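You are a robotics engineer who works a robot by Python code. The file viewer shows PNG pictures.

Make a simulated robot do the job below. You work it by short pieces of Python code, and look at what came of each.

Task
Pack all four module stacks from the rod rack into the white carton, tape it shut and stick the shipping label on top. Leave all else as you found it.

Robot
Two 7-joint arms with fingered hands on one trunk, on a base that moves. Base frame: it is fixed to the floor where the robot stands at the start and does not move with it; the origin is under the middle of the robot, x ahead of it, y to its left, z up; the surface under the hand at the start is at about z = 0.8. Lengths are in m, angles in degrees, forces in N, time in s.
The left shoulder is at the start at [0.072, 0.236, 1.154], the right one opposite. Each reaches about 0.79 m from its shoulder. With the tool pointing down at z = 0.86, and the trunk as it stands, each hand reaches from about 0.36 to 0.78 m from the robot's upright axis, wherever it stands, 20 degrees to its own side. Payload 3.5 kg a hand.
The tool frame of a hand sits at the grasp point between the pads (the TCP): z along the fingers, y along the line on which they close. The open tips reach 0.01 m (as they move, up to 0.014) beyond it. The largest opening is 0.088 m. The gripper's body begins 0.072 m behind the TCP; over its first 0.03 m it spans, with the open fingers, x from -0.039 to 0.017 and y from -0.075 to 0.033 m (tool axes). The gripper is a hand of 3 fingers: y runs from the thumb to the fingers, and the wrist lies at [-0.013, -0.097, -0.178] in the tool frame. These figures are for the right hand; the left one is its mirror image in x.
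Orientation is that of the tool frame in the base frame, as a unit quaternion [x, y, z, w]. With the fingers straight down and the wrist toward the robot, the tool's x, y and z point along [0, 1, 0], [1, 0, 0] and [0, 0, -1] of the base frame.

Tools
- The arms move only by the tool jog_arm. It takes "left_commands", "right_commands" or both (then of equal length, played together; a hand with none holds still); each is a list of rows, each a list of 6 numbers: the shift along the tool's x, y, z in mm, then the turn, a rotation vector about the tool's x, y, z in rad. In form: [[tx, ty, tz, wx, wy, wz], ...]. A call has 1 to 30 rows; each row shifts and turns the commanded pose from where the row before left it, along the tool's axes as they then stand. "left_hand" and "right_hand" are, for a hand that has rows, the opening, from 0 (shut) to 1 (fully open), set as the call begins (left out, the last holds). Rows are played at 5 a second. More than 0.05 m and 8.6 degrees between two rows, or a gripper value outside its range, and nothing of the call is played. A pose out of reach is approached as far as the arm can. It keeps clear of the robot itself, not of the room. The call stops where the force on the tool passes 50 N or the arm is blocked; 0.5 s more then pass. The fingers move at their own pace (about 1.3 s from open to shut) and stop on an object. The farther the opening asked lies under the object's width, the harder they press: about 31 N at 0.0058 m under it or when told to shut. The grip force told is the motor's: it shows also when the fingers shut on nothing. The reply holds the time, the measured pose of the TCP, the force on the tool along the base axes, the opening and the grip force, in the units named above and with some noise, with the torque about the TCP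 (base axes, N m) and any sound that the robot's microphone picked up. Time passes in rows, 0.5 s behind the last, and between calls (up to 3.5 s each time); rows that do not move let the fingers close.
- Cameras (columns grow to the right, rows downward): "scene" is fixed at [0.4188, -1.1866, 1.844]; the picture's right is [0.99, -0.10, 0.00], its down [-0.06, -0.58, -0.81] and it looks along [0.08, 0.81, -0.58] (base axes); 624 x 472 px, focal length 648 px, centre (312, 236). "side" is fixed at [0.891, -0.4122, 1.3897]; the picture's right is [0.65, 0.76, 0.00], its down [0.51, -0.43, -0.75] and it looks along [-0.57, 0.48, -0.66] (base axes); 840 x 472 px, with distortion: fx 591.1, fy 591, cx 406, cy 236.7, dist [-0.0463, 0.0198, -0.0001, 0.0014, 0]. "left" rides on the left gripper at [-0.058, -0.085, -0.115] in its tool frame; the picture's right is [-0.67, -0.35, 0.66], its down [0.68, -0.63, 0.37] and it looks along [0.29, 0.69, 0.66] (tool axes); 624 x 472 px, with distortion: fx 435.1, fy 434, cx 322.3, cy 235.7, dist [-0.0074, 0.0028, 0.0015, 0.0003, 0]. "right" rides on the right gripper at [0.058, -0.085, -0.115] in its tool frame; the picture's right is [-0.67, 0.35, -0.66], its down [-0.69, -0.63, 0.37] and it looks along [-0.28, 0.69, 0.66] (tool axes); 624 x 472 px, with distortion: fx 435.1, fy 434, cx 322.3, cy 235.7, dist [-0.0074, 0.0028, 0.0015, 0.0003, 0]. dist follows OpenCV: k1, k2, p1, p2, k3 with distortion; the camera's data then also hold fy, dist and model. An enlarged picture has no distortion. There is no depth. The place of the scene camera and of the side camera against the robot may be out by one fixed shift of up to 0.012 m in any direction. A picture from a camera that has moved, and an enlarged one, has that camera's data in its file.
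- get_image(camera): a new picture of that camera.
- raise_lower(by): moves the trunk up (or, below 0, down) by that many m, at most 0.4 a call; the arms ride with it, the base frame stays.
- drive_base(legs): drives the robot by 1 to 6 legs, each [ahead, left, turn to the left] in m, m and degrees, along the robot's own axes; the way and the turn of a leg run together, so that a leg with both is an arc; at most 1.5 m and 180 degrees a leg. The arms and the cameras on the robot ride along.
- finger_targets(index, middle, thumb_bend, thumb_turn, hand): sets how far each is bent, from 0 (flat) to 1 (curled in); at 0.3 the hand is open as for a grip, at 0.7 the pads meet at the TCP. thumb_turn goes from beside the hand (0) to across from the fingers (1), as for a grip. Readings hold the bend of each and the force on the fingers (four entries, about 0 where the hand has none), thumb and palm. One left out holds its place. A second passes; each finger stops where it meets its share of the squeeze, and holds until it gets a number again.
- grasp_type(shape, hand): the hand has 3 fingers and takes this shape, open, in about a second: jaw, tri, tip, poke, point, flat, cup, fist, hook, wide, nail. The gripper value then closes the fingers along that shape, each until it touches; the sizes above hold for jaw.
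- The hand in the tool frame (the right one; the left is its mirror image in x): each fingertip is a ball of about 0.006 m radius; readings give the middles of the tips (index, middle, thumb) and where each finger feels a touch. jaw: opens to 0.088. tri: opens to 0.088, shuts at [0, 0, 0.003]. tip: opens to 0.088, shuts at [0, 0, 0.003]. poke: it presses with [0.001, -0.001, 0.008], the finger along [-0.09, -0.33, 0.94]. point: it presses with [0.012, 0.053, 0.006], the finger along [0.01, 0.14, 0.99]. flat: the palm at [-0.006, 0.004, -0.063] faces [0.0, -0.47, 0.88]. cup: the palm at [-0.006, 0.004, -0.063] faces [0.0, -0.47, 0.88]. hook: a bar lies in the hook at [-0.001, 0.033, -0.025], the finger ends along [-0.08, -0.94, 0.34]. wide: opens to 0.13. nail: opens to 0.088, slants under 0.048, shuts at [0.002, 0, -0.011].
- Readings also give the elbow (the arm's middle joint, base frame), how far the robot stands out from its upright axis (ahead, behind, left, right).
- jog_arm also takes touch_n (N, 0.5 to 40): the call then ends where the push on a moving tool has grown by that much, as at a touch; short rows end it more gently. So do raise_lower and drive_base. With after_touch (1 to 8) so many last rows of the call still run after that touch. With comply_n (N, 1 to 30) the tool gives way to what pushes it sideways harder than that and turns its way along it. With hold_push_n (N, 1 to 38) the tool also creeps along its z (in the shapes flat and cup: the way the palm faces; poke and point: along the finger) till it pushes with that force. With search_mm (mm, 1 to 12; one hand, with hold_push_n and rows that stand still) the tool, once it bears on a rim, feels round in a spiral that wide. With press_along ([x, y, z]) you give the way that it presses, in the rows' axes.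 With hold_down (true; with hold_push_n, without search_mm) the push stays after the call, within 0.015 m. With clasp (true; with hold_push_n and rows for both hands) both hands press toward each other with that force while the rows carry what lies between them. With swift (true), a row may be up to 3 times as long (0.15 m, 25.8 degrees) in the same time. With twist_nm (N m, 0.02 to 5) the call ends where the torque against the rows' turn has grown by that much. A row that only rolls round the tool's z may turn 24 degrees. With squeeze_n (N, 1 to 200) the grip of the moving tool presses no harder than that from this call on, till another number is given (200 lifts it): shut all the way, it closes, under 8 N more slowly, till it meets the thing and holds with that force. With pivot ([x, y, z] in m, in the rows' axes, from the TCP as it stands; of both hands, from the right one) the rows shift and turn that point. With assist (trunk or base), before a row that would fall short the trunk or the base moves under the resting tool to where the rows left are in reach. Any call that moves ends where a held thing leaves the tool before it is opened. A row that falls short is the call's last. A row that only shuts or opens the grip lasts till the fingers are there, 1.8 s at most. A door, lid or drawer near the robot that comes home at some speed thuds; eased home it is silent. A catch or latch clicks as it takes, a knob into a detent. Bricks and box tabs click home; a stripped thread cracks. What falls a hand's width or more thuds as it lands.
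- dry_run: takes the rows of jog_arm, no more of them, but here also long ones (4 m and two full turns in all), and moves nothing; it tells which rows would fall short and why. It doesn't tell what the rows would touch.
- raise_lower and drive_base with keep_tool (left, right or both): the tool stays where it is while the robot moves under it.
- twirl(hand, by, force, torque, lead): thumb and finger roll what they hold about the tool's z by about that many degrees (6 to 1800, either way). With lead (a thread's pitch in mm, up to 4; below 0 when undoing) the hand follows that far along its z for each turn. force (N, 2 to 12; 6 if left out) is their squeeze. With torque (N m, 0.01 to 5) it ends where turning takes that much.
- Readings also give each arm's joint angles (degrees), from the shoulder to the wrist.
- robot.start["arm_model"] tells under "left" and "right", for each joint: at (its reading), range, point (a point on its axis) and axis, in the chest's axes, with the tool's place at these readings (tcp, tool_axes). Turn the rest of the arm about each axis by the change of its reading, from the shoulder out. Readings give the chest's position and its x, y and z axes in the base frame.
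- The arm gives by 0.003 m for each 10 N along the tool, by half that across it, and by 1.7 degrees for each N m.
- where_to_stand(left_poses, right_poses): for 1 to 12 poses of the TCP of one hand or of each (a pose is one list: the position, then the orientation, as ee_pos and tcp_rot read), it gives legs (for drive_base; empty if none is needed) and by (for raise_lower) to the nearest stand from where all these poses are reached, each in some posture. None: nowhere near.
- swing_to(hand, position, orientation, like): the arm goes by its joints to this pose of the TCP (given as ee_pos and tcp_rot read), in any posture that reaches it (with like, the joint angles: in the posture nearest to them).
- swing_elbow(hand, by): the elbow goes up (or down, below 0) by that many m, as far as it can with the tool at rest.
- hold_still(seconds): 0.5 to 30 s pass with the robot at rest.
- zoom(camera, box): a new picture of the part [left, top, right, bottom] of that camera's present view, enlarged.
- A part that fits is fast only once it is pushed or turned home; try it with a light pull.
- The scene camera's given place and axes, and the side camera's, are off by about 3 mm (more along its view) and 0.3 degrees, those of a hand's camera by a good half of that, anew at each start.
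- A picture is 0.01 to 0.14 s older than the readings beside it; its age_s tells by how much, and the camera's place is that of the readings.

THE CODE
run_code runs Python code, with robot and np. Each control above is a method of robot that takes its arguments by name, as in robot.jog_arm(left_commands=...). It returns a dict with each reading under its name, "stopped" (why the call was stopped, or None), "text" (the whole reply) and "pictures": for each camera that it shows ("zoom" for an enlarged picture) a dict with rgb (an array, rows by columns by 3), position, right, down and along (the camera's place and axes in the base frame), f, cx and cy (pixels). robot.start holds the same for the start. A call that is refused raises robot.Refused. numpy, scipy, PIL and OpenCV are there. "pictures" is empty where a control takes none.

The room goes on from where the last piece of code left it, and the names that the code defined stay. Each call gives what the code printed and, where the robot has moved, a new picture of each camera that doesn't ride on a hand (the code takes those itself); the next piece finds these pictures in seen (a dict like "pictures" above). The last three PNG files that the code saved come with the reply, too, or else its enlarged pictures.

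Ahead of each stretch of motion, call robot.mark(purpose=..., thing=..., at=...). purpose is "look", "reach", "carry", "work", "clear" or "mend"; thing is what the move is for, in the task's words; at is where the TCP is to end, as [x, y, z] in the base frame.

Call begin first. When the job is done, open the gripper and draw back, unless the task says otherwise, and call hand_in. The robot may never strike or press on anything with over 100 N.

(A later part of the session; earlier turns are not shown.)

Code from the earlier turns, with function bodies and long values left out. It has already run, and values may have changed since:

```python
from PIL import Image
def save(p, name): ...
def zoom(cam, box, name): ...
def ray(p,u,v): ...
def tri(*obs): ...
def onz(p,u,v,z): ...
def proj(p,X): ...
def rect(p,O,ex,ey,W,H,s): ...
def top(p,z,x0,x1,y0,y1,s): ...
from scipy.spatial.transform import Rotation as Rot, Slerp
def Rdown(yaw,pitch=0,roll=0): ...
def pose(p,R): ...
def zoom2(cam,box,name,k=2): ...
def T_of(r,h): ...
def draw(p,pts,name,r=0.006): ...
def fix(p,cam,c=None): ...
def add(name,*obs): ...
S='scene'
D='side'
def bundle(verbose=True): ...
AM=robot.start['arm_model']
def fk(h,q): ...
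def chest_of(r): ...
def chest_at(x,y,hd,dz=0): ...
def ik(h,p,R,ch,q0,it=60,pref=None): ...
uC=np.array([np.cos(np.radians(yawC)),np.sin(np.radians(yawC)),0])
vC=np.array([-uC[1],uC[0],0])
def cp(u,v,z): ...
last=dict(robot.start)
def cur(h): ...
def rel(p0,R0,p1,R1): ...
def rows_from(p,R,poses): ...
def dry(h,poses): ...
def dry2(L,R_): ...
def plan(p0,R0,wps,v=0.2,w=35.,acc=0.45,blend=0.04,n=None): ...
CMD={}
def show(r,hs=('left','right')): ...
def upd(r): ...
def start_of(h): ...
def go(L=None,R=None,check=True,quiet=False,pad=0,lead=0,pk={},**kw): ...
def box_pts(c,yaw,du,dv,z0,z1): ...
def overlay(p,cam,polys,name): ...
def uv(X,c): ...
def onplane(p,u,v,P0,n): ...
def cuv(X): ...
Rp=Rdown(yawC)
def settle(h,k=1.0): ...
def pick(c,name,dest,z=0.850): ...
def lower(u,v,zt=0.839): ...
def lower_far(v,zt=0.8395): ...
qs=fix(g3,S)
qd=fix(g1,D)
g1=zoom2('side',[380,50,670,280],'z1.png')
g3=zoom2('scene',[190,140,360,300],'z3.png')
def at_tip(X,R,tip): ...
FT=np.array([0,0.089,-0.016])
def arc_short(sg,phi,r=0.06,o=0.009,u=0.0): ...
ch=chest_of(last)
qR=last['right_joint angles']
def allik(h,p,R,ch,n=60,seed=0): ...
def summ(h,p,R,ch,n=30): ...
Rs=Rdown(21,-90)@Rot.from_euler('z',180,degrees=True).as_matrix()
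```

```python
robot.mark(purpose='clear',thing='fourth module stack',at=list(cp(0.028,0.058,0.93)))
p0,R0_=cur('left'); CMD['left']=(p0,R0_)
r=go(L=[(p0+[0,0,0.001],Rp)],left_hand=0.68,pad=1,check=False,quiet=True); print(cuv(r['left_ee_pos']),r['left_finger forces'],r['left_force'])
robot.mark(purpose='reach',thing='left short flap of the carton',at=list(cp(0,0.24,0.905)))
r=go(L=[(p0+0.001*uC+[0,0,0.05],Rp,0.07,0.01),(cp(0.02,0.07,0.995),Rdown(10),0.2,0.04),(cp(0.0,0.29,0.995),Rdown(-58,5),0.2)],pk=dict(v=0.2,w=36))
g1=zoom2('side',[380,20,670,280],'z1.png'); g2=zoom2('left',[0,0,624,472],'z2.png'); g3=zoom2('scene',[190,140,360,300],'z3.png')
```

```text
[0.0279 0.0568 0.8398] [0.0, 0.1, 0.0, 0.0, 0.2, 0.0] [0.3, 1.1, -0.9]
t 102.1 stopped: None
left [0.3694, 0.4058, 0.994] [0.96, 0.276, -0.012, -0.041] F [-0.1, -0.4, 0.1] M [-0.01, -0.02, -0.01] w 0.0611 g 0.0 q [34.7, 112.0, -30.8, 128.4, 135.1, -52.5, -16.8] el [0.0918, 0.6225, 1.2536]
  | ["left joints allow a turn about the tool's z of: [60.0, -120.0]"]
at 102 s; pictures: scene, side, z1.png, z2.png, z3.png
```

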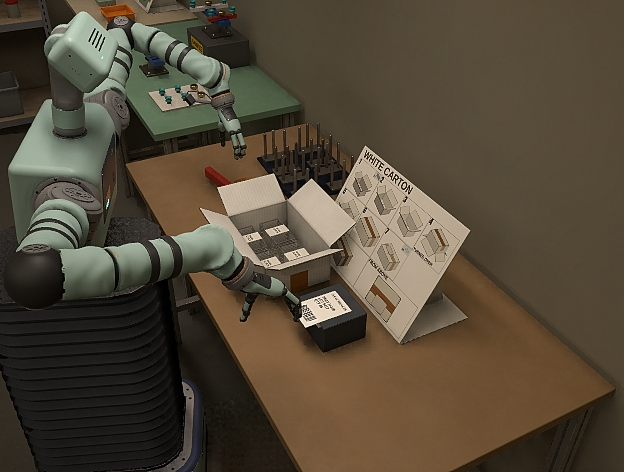

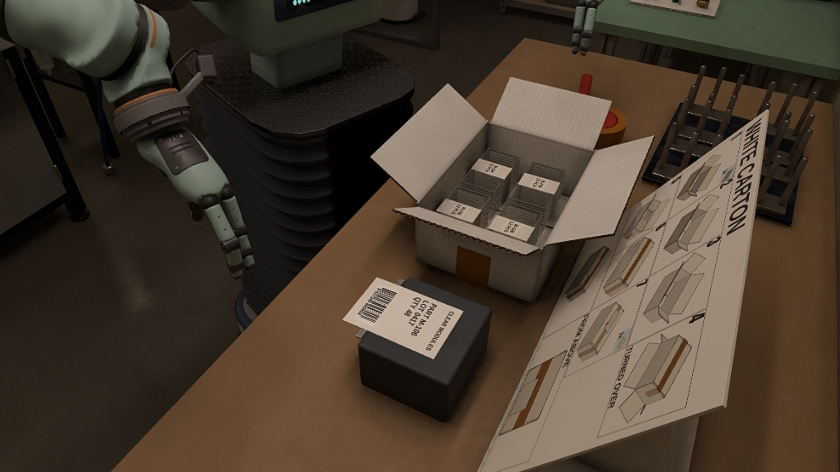

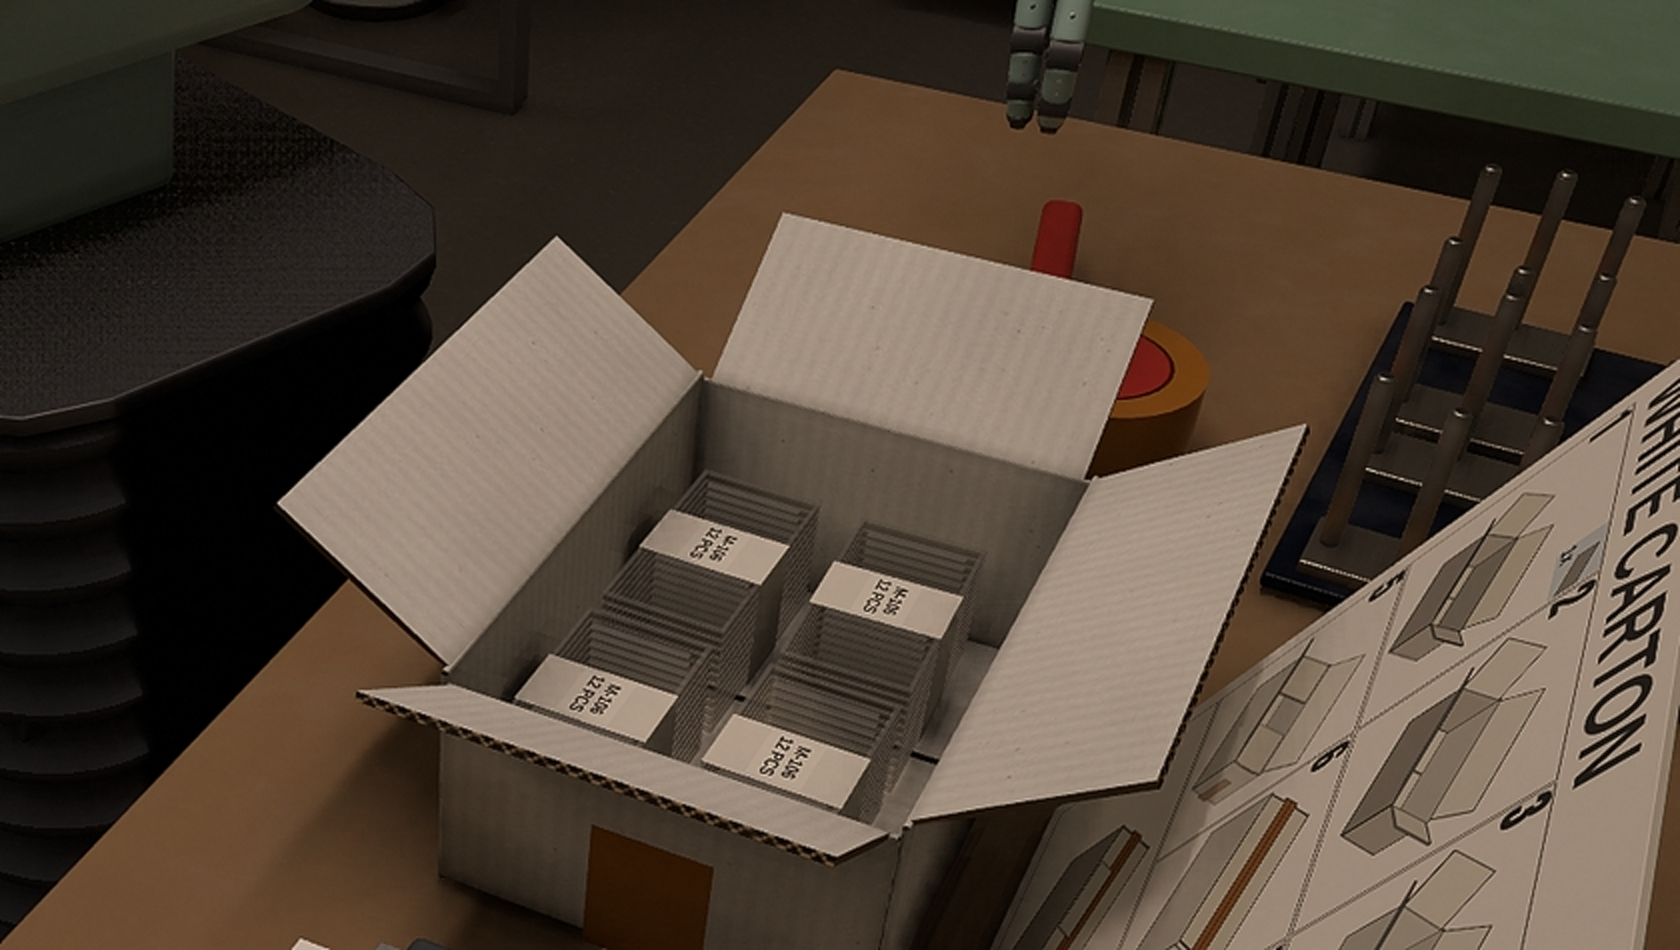

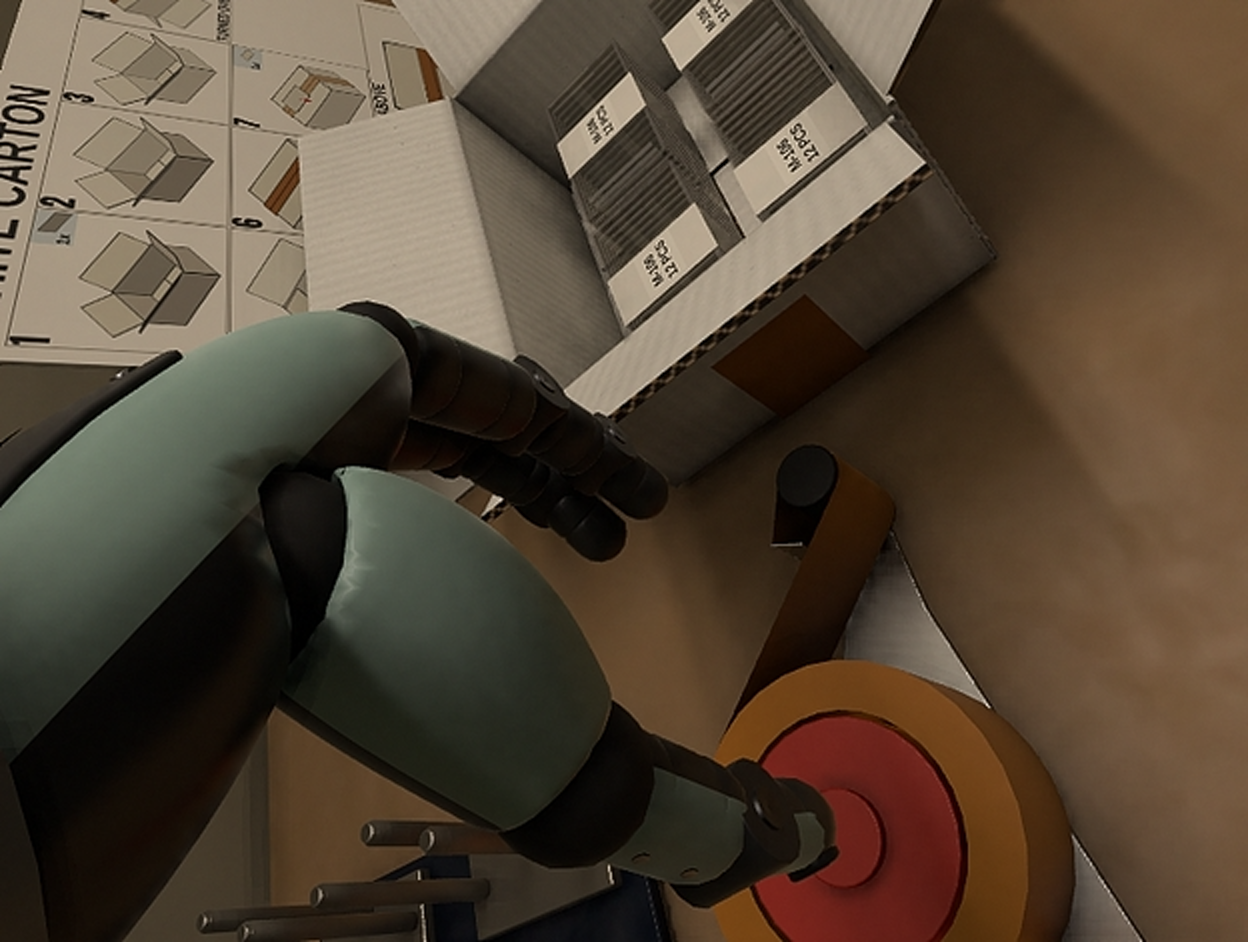

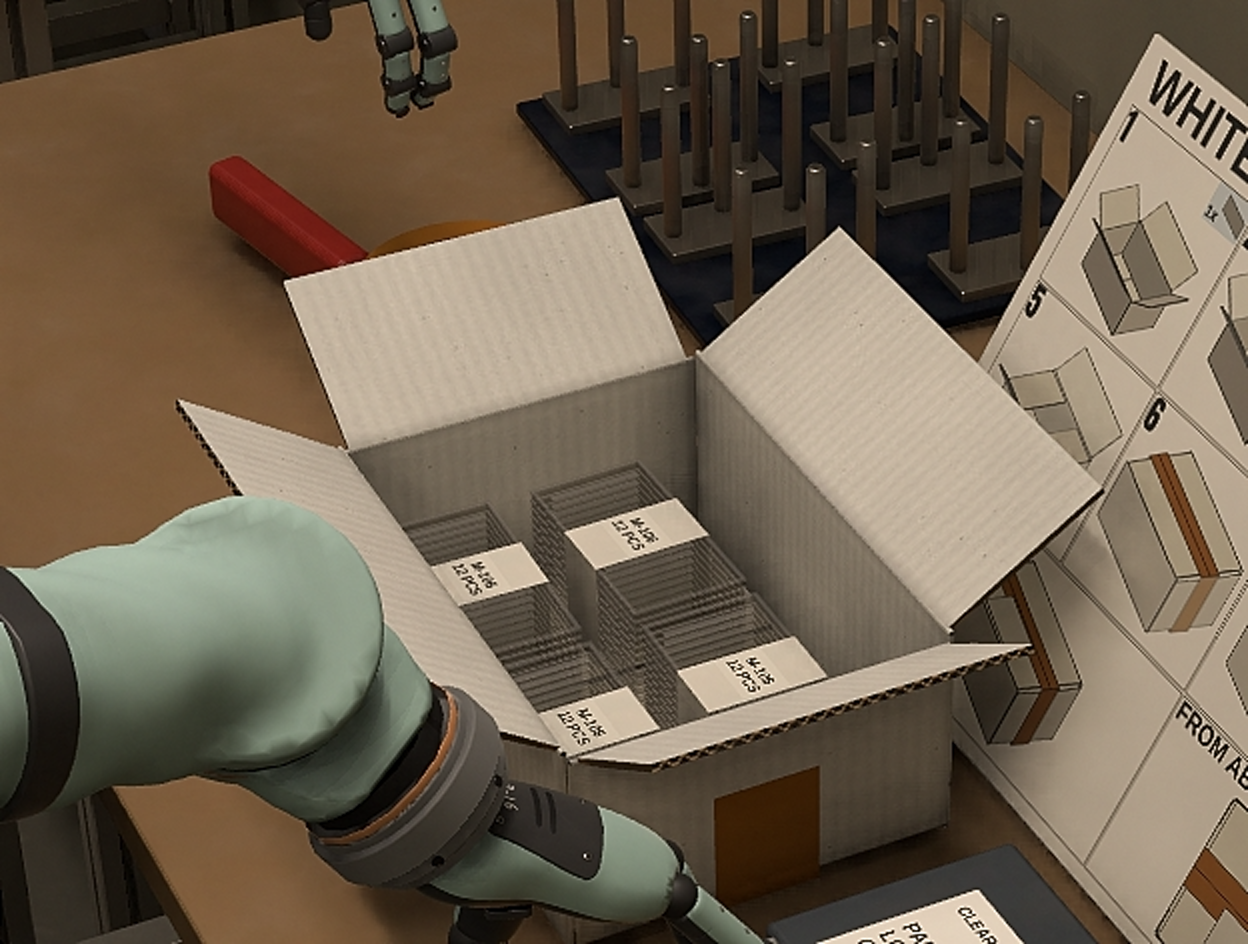

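```python
def bright(p,name,g=0.55):
    Image.fromarray((255*(p['rgb']/255.)**g).astype(np.uint8)).save(name)
gun0=g2
gun1=zoom2('left',[350,205,490,345],'z1.png'); bright(gun1,'z1.png')
gun2=zoom2('left',[320,200,624,472],'z2.png'); bright(gun2,'z2.png')
q=fix(gun2,'left')
def topuv(q,z,u0,u1,v0,v1,s):
    return rect(q,cp(u1,v1,z),-vC,-uC,v1-v0,u1-u0,s)
im=topuv(q,0.852,-0.04,0.16,0.12,0.42,4000); Image.fromarray((255*(im/255.)**0.55).astype(np.uint8)).save('z3.png')
```

```text
at 102 s; pictures: z1.png, z2.png, z3.png
```

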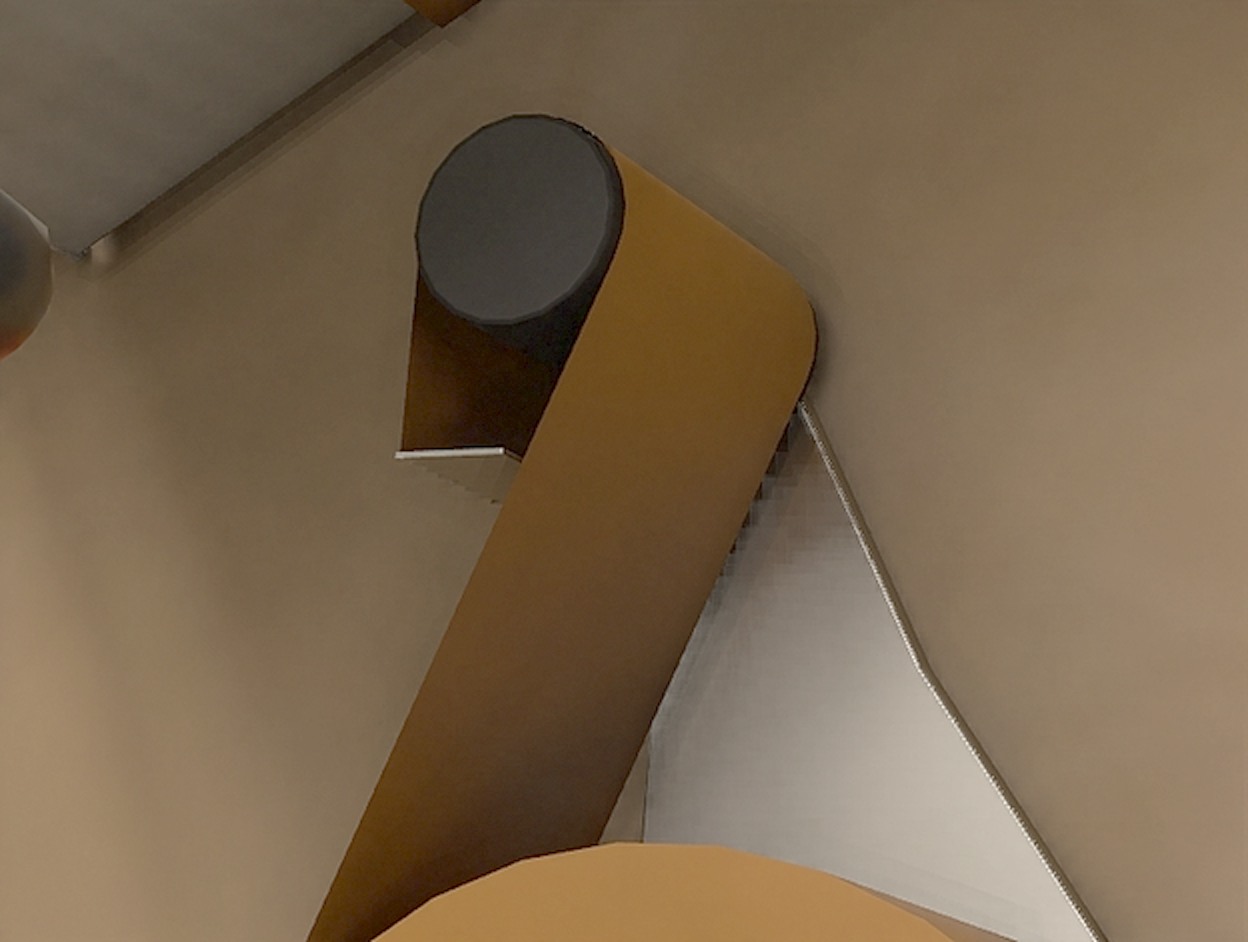

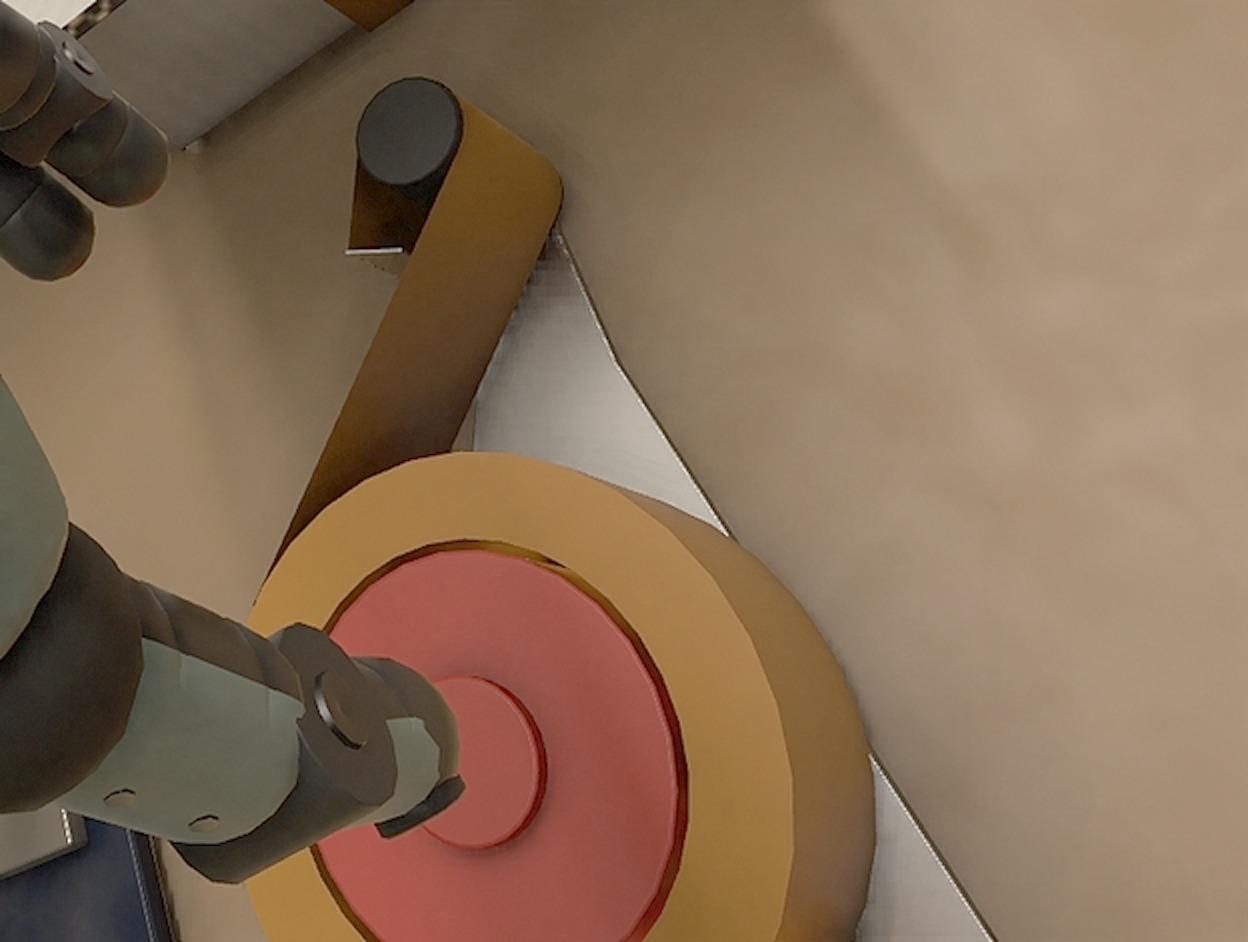

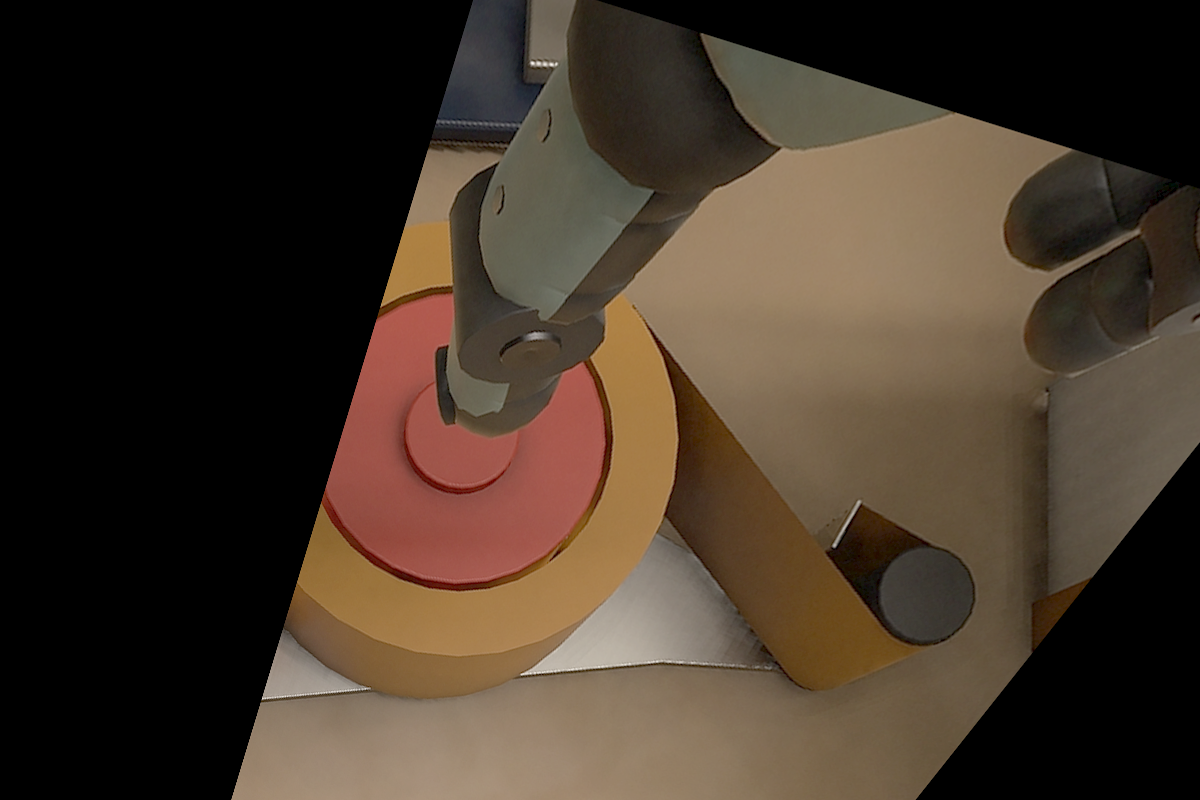

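```python
h1=zoom2('scene',[195,150,265,205],'z1.png'); bright(h1,'z1.png',0.6)
h2=zoom2('side',[545,62,655,152],'z2.png'); bright(h2,'z2.png',0.6)
```

```text
at 102 s; pictures: z1.png, z2.png
```

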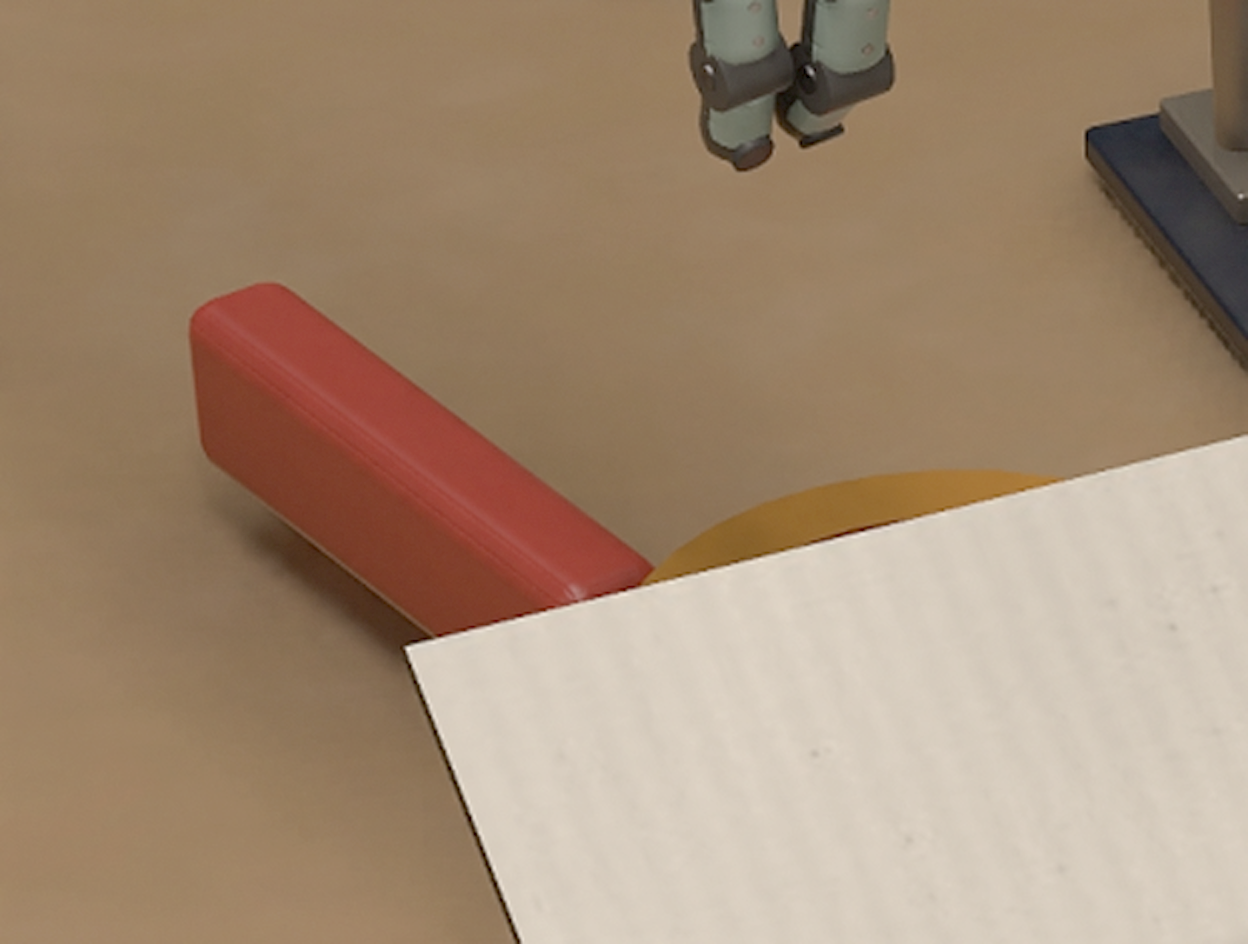

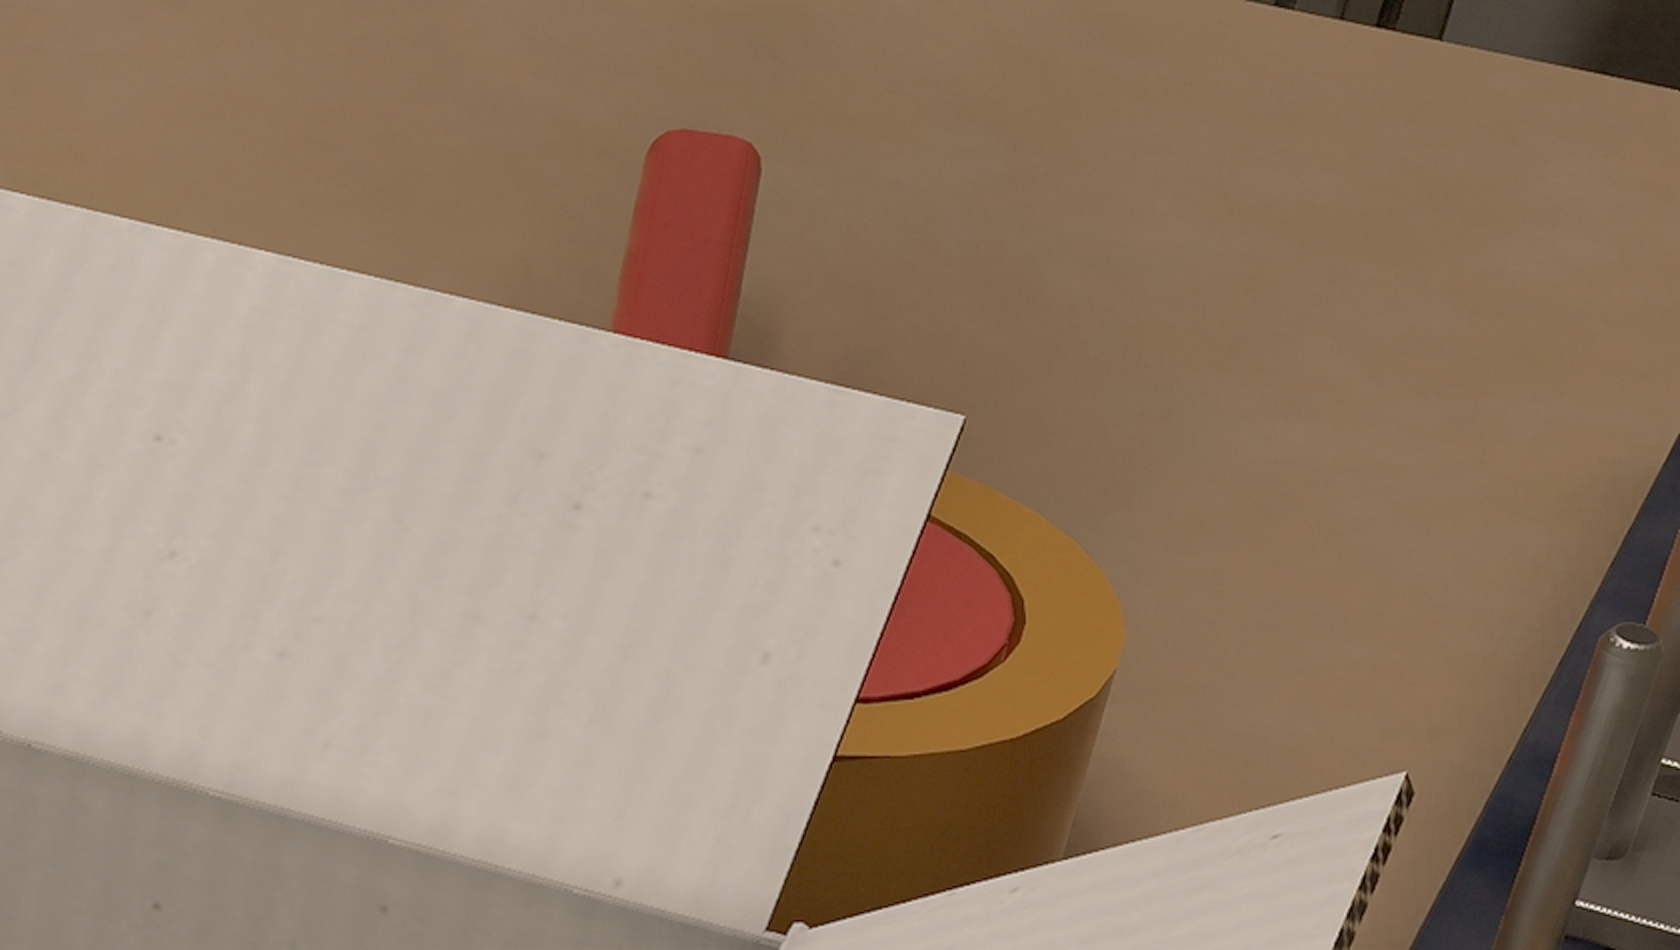

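```python
qs=fix(h1,S); qd=fix(h2,D); qg=fix(gun1,'left'); qg2=fix(gun2,'left')
X,e=tri((qs,236,294),(qd,708,131)); print('end top mid',cuv(X),e)
for z in (0.845,0.85,0.855):
    print(z,'scene end',cuv(onz(qs,236,294,z))[:2],'side end',cuv(onz(qd,708,131,z))[:2],'root',cuv(onz(qs,610,578,z))[:2],'side mid',cuv(onz(qd,672,343,z))[:2], 'w',np.linalg.norm(onz(qd,620,300,z-.003)-onz(qd,735,325,z-.003)))
    print('   roll far edge scene',cuv(onz(qs,930,470,z))[:2],'roll c hand',cuv(onz(qg2,478,762,z))[:2],'side right edge',cuv(onz(qd,1125,630,z))[:2],'front',cuv(onz(qd,880,757,z))[:2])
# handle height from the scene: end edge vertical
top_=onz(qs,200,318,0.85); print(cuv(top_))
for z in (0.806,0.81,0.815,0.82): print(z,proj(qs,np.r_[top_[:2],z]))
print('roller',cuv(onz(qg,519,217,0.856)),'blade tip',cuv(onz(qg,397,455,0.856)),'blade base',cuv(onz(qg,504,451,0.856)),'tape tangent',cuv(onz(qg,622,215,0.856)),cuv(onz(qg,309,940,0.856)))
print('plate edge',[cuv(onz(qg,*a,0.805)) for a in [(803,402),(924,668),(1103,940)]],[cuv(onz(qg2,*a,0.805)) for a in [(875,757),(995,940)]], 'plate other',cuv(onz(qg,648,740,0.805)))
print('roller bottom edge',cuv(onz(qg,815,335,0.806)),cuv(onz(qg,622,190,0.856)))
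```

```text
end top mid [-0.0139  0.4798  0.8472] [0.0002 0.0002]
0.845 scene end [-0.0126  0.484 ] side end [-0.0147  0.484 ] root [0.0107 0.3617] side mid [0.0027 0.3969] w 0.021330388045494558
   roll far edge scene [0.0738 0.3701] roll c hand [0.053  0.3046] side right edge [0.0983 0.3338] front [0.072  0.2733]
0.85 scene end [-0.0152  0.4754] side end [-0.0128  0.4734] root [0.008  0.3537] side mid [0.0044 0.3871] w 0.021132825083952624
   roll far edge scene [0.0707 0.3622] roll c hand [0.0507 0.3055] side right edge [0.0991 0.3246] front [0.073  0.2646]
0.855 scene end [-0.0178  0.4669] side end [-0.0109  0.4628] root [0.0052 0.3458] side mid [0.0061 0.3773] w 0.020935262122410793
   roll far edge scene [0.0677 0.3542] roll c hand [0.0483 0.3064] side right edge [0.0999 0.3154] front [0.0741 0.2559]
[-0.0238  0.4702  0.85  ]
0.806 [[222.8996 531.5634]]
0.81 [[220.8422 512.3754]]
0.815 [[218.2636 488.3273]]
0.82 [[215.6774 464.2087]]
roller [0.0095 0.1914 0.856 ] blade tip [0.0331 0.2077 0.856 ] blade base [0.0219 0.2141 0.856 ] tape tangent [-0.0007  0.1983  0.856 ] [0.0631 0.2497 0.856 ]
plate edge [array([0.0043, 0.2026, 0.805 ]), array([0.0062, 0.2374, 0.805 ]), array([0.0028, 0.2716, 0.805 ])] [array([-0.0019,  0.3237,  0.805 ]), array([-0.005 ,  0.3549,  0.805 ])] plate other [0.0388 0.2289 0.805 ]
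roller bottom edge [-0.0009  0.1966  0.806 ] [-0.0019  0.1957  0.856 ]
at 102 s; pictures: none, as the robot has not moved
```

```python
FJ=np.array([0.002,0.05,0.002])
yl=-62
def Fp(v,z,pitch,u=0.0,sp=None,bl=0.02,yaw=None): 
    p,R=at_tip(cp(u,v,z),Rdown(yl if yaw is None else yaw,pitch),FJ); return (p,R,sp,bl)
def farc(phi,r=0.066,o=0.009):
    a=np.radians(phi); return 0.119-r*np.cos(a)+o*np.sin(a), 0.902+r*np.sin(a)+o*np.cos(a)
robot.mark(purpose='work',thing='left short flap of the carton',at=list(Fp(*farc(-18),3)[0]))
W=[Fp(0.215,0.935,-30,sp=0.12),Fp(0.197,0.922,-32,sp=0.08,bl=0.008),Fp(0.178,0.946,-32,sp=0.07),Fp(0.156,0.961,-30,sp=0.08),Fp(*farc(90),-24,sp=0.09),Fp(*farc(60),-16,sp=0.09),Fp(*farc(30),-7,sp=0.08),Fp(*farc(0),0,sp=0.06),Fp(*farc(-18),3,sp=0.05)]
r=go(L=W,left_hand=1.0,pad=3,pk=dict(v=0.12,w=35))
print(r['left_finger forces'],r.get('left_touch'))
g1=zoom2('side',[380,20,670,280],'z1.png'); g3=zoom2('scene',[190,140,360,300],'z3.png')
```

```text
DRY: left hand would fall short: row 4, 5, 6, 7 (row 4: joint 5 at its end (1 is at the shoulder); short by 0.008 m and 3.0 degrees; another posture of the arm reaches the last pose; with assist the robot looks for a place from which the rows are in reach)
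left fingertips at the last pose, as now bent (base frame): [[0.443, 0.193, 0.889], [0.455, 0.199, 0.889], [0.412, 0.259, 0.894]]
Traceback (most recent call last):
  File "code45", line 10, in <module>
    r=go(L=W,left_hand=1.0,pad=3,pk=dict(v=0.12,w=35))
  File "code20", line 62, in go
    if 'every row is in reach' not in t: print('DRY:',t); raise RuntimeError('not in reach')
                                                          ^^^^^^^^^^^^^^^^^^^^^^^^^^^^^^^^^^
RuntimeError: not in reach
at 102 s; pictures: scene, side
```

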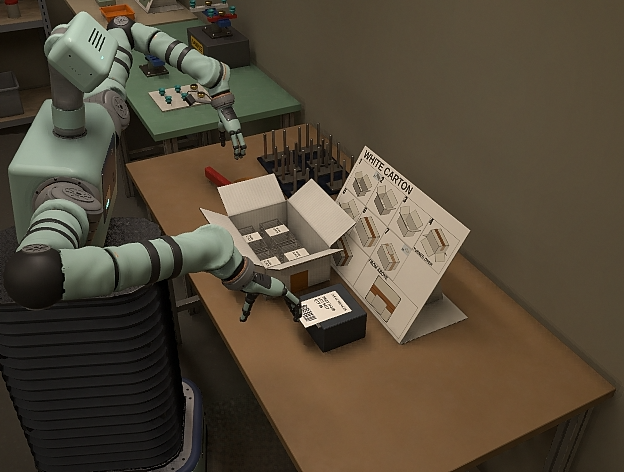

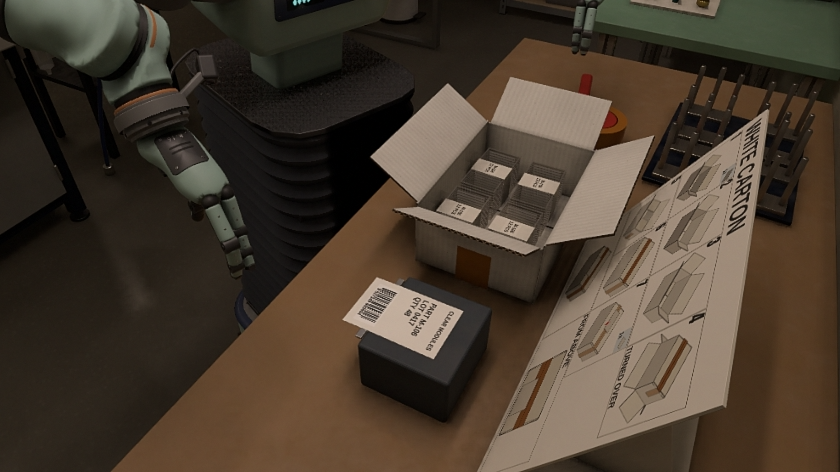

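```python
def test(L=None,R=None,pk={}):
    W={h:w for h,w in (('left',L),('right',R)) if w is not None}
    st0={h:start_of(h) for h in W}
    PP={h:plan(*st0[h],W[h],**pk) for h in W}; n=max(len(x) for x in PP.values())
    PP={h:plan(*st0[h],W[h],n=n,**pk) for h in W}
    if n>30:
        idx=np.round(np.linspace(0,n-1,30)).astype(int); PP={h:[PP[h][i] for i in idx] for h in W}
    t=robot.dry_run(**{h+'_commands':rows_from(*st0[h],PP[h]) for h in W})['text']
    return n,[l for l in t.split('\n') if 'fingertips' not in l]
def leftfold():
    return [Fp(0.215,0.935,-30,sp=0.12),Fp(0.197,0.922,-32,sp=0.08,bl=0.008),Fp(0.178,0.946,-32,sp=0.07),Fp(0.156,0.961,-30,sp=0.08),Fp(*farc(90),-24,sp=0.09),Fp(*farc(60),-16,sp=0.09),Fp(*farc(30),-7,sp=0.08),Fp(*farc(0),0,sp=0.06),Fp(*farc(-18),3,sp=0.05)]
for yl in (-54,-48,-42):
    n,t=test(L=leftfold(),pk=dict(v=0.12,w=35)); print(yl,n,t)
    if t==['every row is in reach']: break
if t==['every row is in reach']:
    r=go(L=leftfold(),left_hand=1.0,pad=3,pk=dict(v=0.12,w=35))
    print(r['left_finger forces'],r.get('left_touch'))
g1=zoom2('side',[380,20,670,280],'z1.png'); g3=zoom2('scene',[190,140,360,300],'z3.png')
```

```text
-54 21 ['left hand would fall short: row 4, 5, 6, 7 (row 4: joint 5 at its end (1 is at the shoulder); short by 0.007 m and 3.0 degrees; another posture of the arm reaches the last pose; with assist the robot looks for a place from which the rows are in reach)']
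-48 21 ['left hand would fall short: row 4, 5, 6, 7 (row 4: joint 5 at its end (1 is at the shoulder); short by 0.003 m and 1.0 degrees; another posture of the arm reaches the last pose; with assist the robot looks for a place from which the rows are in reach)']
-42 21 ['left hand would fall short: row 5, 6, 7, 8, 10, 15, 16, 17, 18, 19, 20, 21 (row 5: joint 5 at its end (1 is at the shoulder); short by 0.016 m and 6.0 degrees; another posture of the arm reaches the last pose; with assist the robot looks for a place from which the rows are in reach)']
at 102 s; pictures: scene, side, z1.png, z3.png
```

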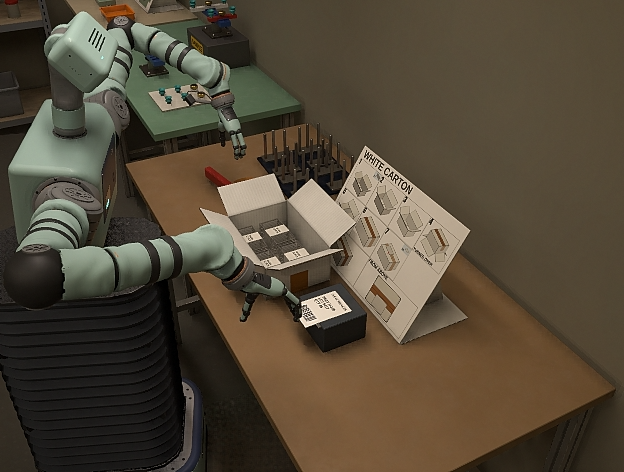

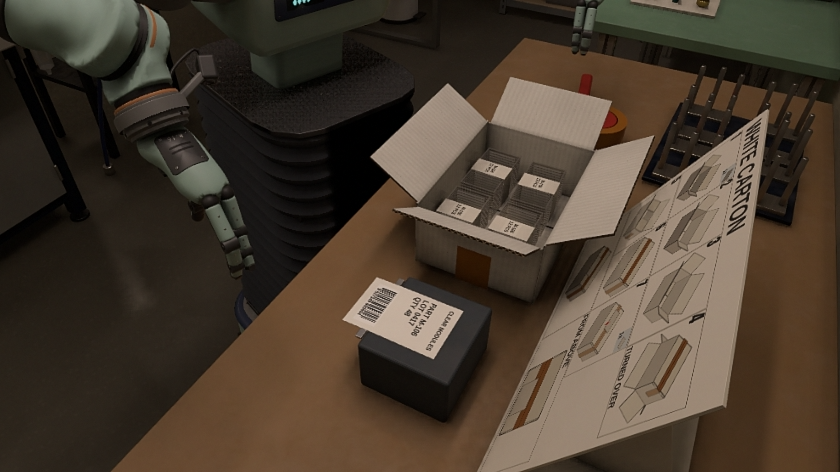

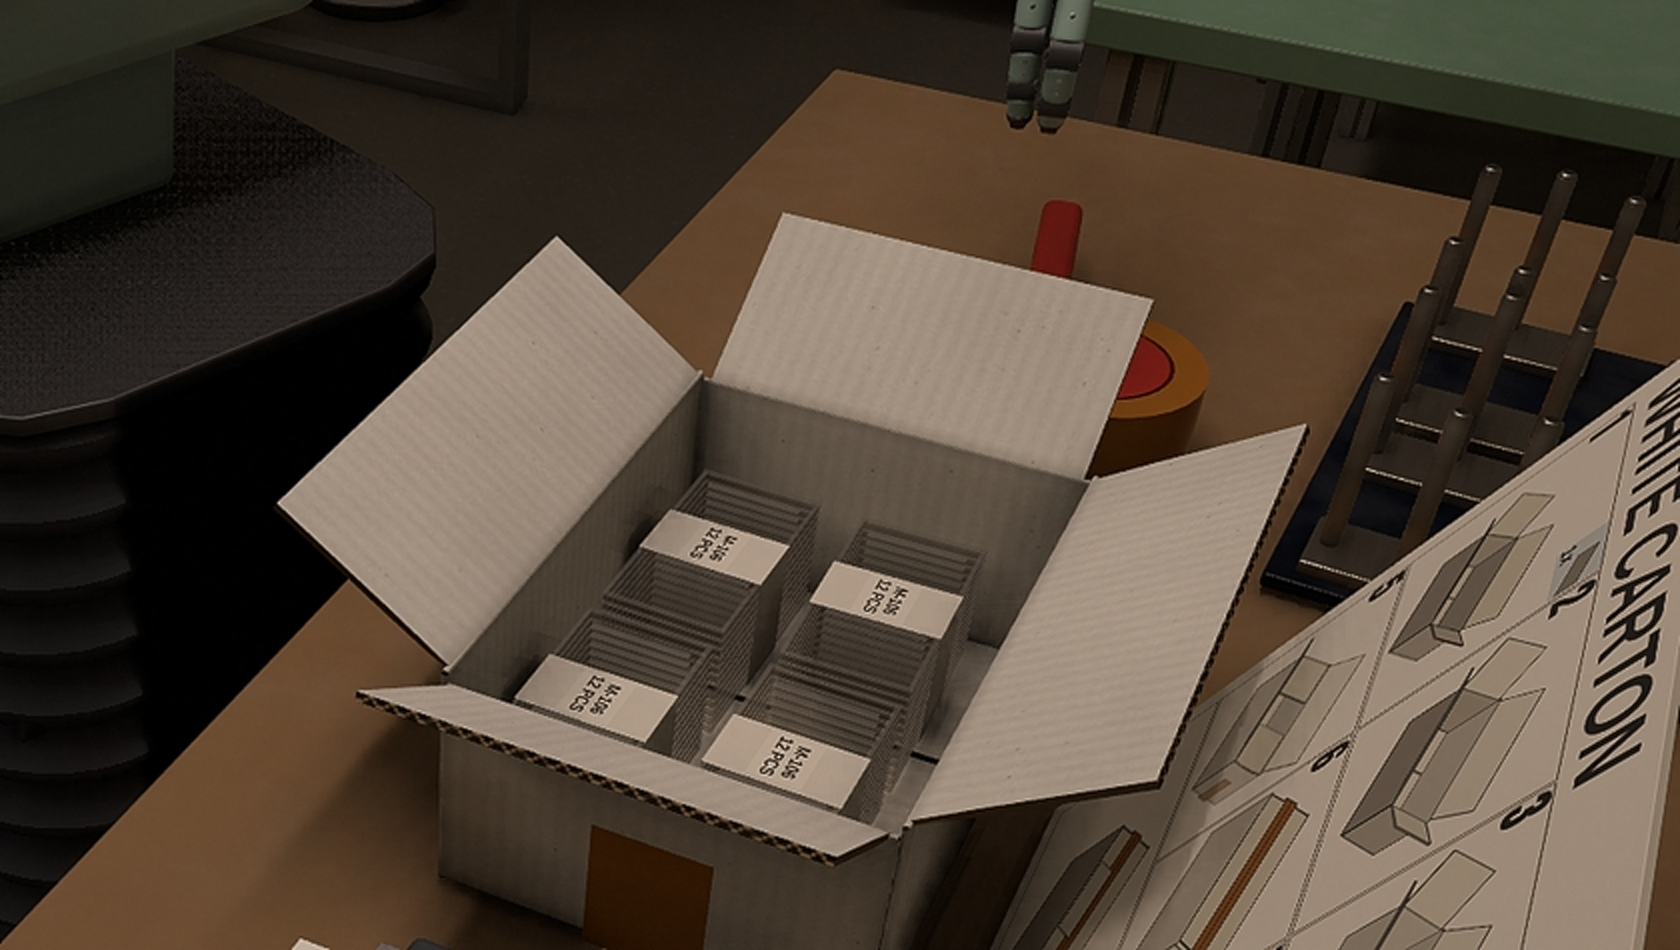

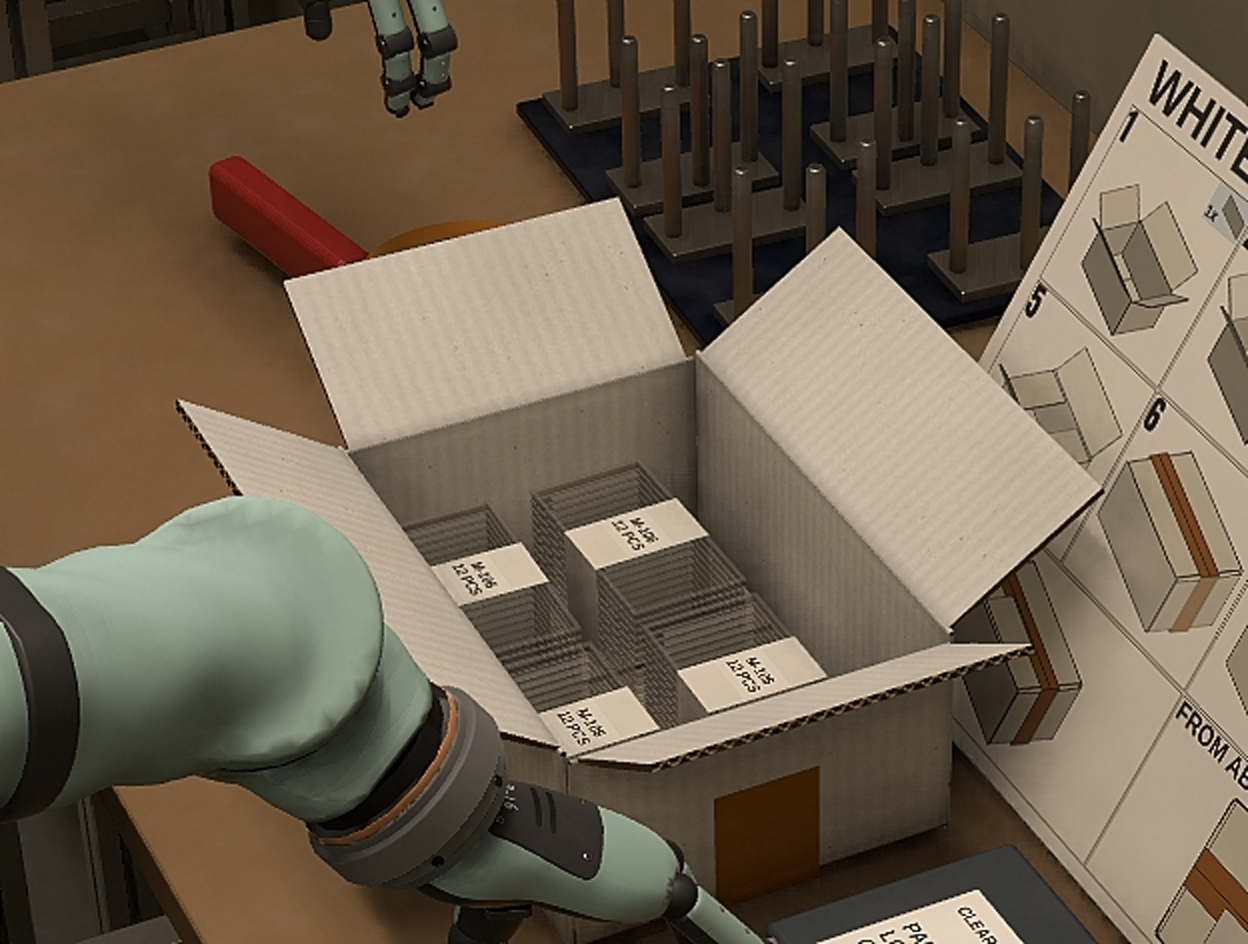

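```python
def Fp(v,z,pitch,u=0.0,sp=None,bl=0.02,yaw=None,roll=0): 
    p,R=at_tip(cp(u,v,z),Rdown(yl if yaw is None else yaw,pitch,roll),FJ); return (p,R,sp,bl)
def leftfold(k=1,roll=0,u=0):
    a=dict(roll=roll,u=u)
    return [Fp(0.215,0.935,-30*k,sp=0.12,**a),Fp(0.197,0.922,-32*k,sp=0.08,bl=0.008,**a),Fp(0.178,0.946,-32*k,sp=0.07,**a),Fp(0.156,0.961,-30*k,sp=0.08,**a),Fp(*farc(90),-24*k,sp=0.09,**a),Fp(*farc(60),-16*k,sp=0.09,**a),Fp(*farc(30),-7*k,sp=0.08,**a),Fp(*farc(0),0,sp=0.06,u=u),Fp(*farc(-18),3,sp=0.05,u=u)]
for yl in (-62,-52):
  for k in (1,0.8,0.65):
    for roll in (-10,0,10):
        n,t=test(L=leftfold(k,roll),pk=dict(v=0.12,w=35)); print(yl,k,roll,n,t[0][:130])
summ('left',*Fp(0.197,0.922,-32)[:2],chest_of(last))
```

```text
-62 1 -10 22 every row is in reach
-62 1 0 21 left hand would fall short: row 4, 5, 6, 7 (row 4: joint 5 at its end (1 is at the shoulder); short by 0.008 m and 3.0 degrees; an
-62 1 10 22 left hand would fall short: row 4, 5, 6, 7 (row 4: joint 5 at its end (1 is at the shoulder); short by 0.004 m and 2.0 degrees; an
-62 0.8 -10 21 every row is in reach
-62 0.8 0 20 every row is in reach
-62 0.8 10 21 left hand would fall short: row 4, 5, 6 (row 4: joint 5 at its end (1 is at the shoulder); short by 0.003 m and 1.0 degrees; anoth
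-62 0.65 -10 20 every row is in reach
-62 0.65 0 20 every row is in reach
-62 0.65 10 20 left hand would fall short: row 4, 5 (row 4: joint 5 at its end (1 is at the shoulder); short by 0.004 m and 1.0 degrees; another 
-52 1 -10 22 left hand would fall short: row 4, 5, 6, 7 (row 4: joint 5 at its end (1 is at the shoulder); short by 0.007 m and 3.0 degrees; an
-52 1 0 21 left hand would fall short: row 4, 5, 6, 7 (row 4: joint 5 at its end (1 is at the shoulder); short by 0.005 m and 2.0 degrees; an
-52 1 10 22 left hand would fall short: row 5, 6, 7, 8, 10, 11, 12, 13, 14, 15, 16, 17 (row 5: joint 5 at its end (1 is at the shoulder); shor
-52 0.8 -10 21 every row is in reach
-52 0.8 0 20 left hand would fall short: row 4, 5, 6 (row 4: joint 5 at its end (1 is at the shoulder); short by 0.006 m and 2.0 degrees; anoth
-52 0.8 10 21 left hand would fall short: row 15, 16 (row 15: joint 3, 5 at its end (1 is at the shoulder); short by 0.006 m and 2.0 degrees; an
-52 0.65 -10 20 every row is in reach
-52 0.65 0 20 left hand would fall short: row 4 (row 4: joint 5 at its end (1 is at the shoulder); short by 0.004 m and 1.0 degrees; another pos
-52 0.65 10 20 left hand would fall short: row 13, 14 (row 13: joint 3, 4, 5 at its end (1 is at the shoulder); short by 0.017 m and 3.0 degrees;
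    1 [  -4.   24.   21.  127. -122.   87.  107.] [0.02 0.47 0.87]
    1 [  1.  93. -28. 127.  18.  14.  41.] [0.08 0.64 1.15]
    1 [  74.  101. -112.  129.   56.   29.   -4.] [0.13 0.63 1.21]
    -1 [-10.  47.  10. 126. 109. -56. -32.] [0.   0.56 0.95]
    -1 [ -8.  84. -14. 127. 154. -15. -84.] [0.05 0.64 1.1 ]
    -1 [  71.  101. -108.  129. -110.  -28. -169.] [0.13 0.63 1.21]
at 102 s; pictures: scene, side
```

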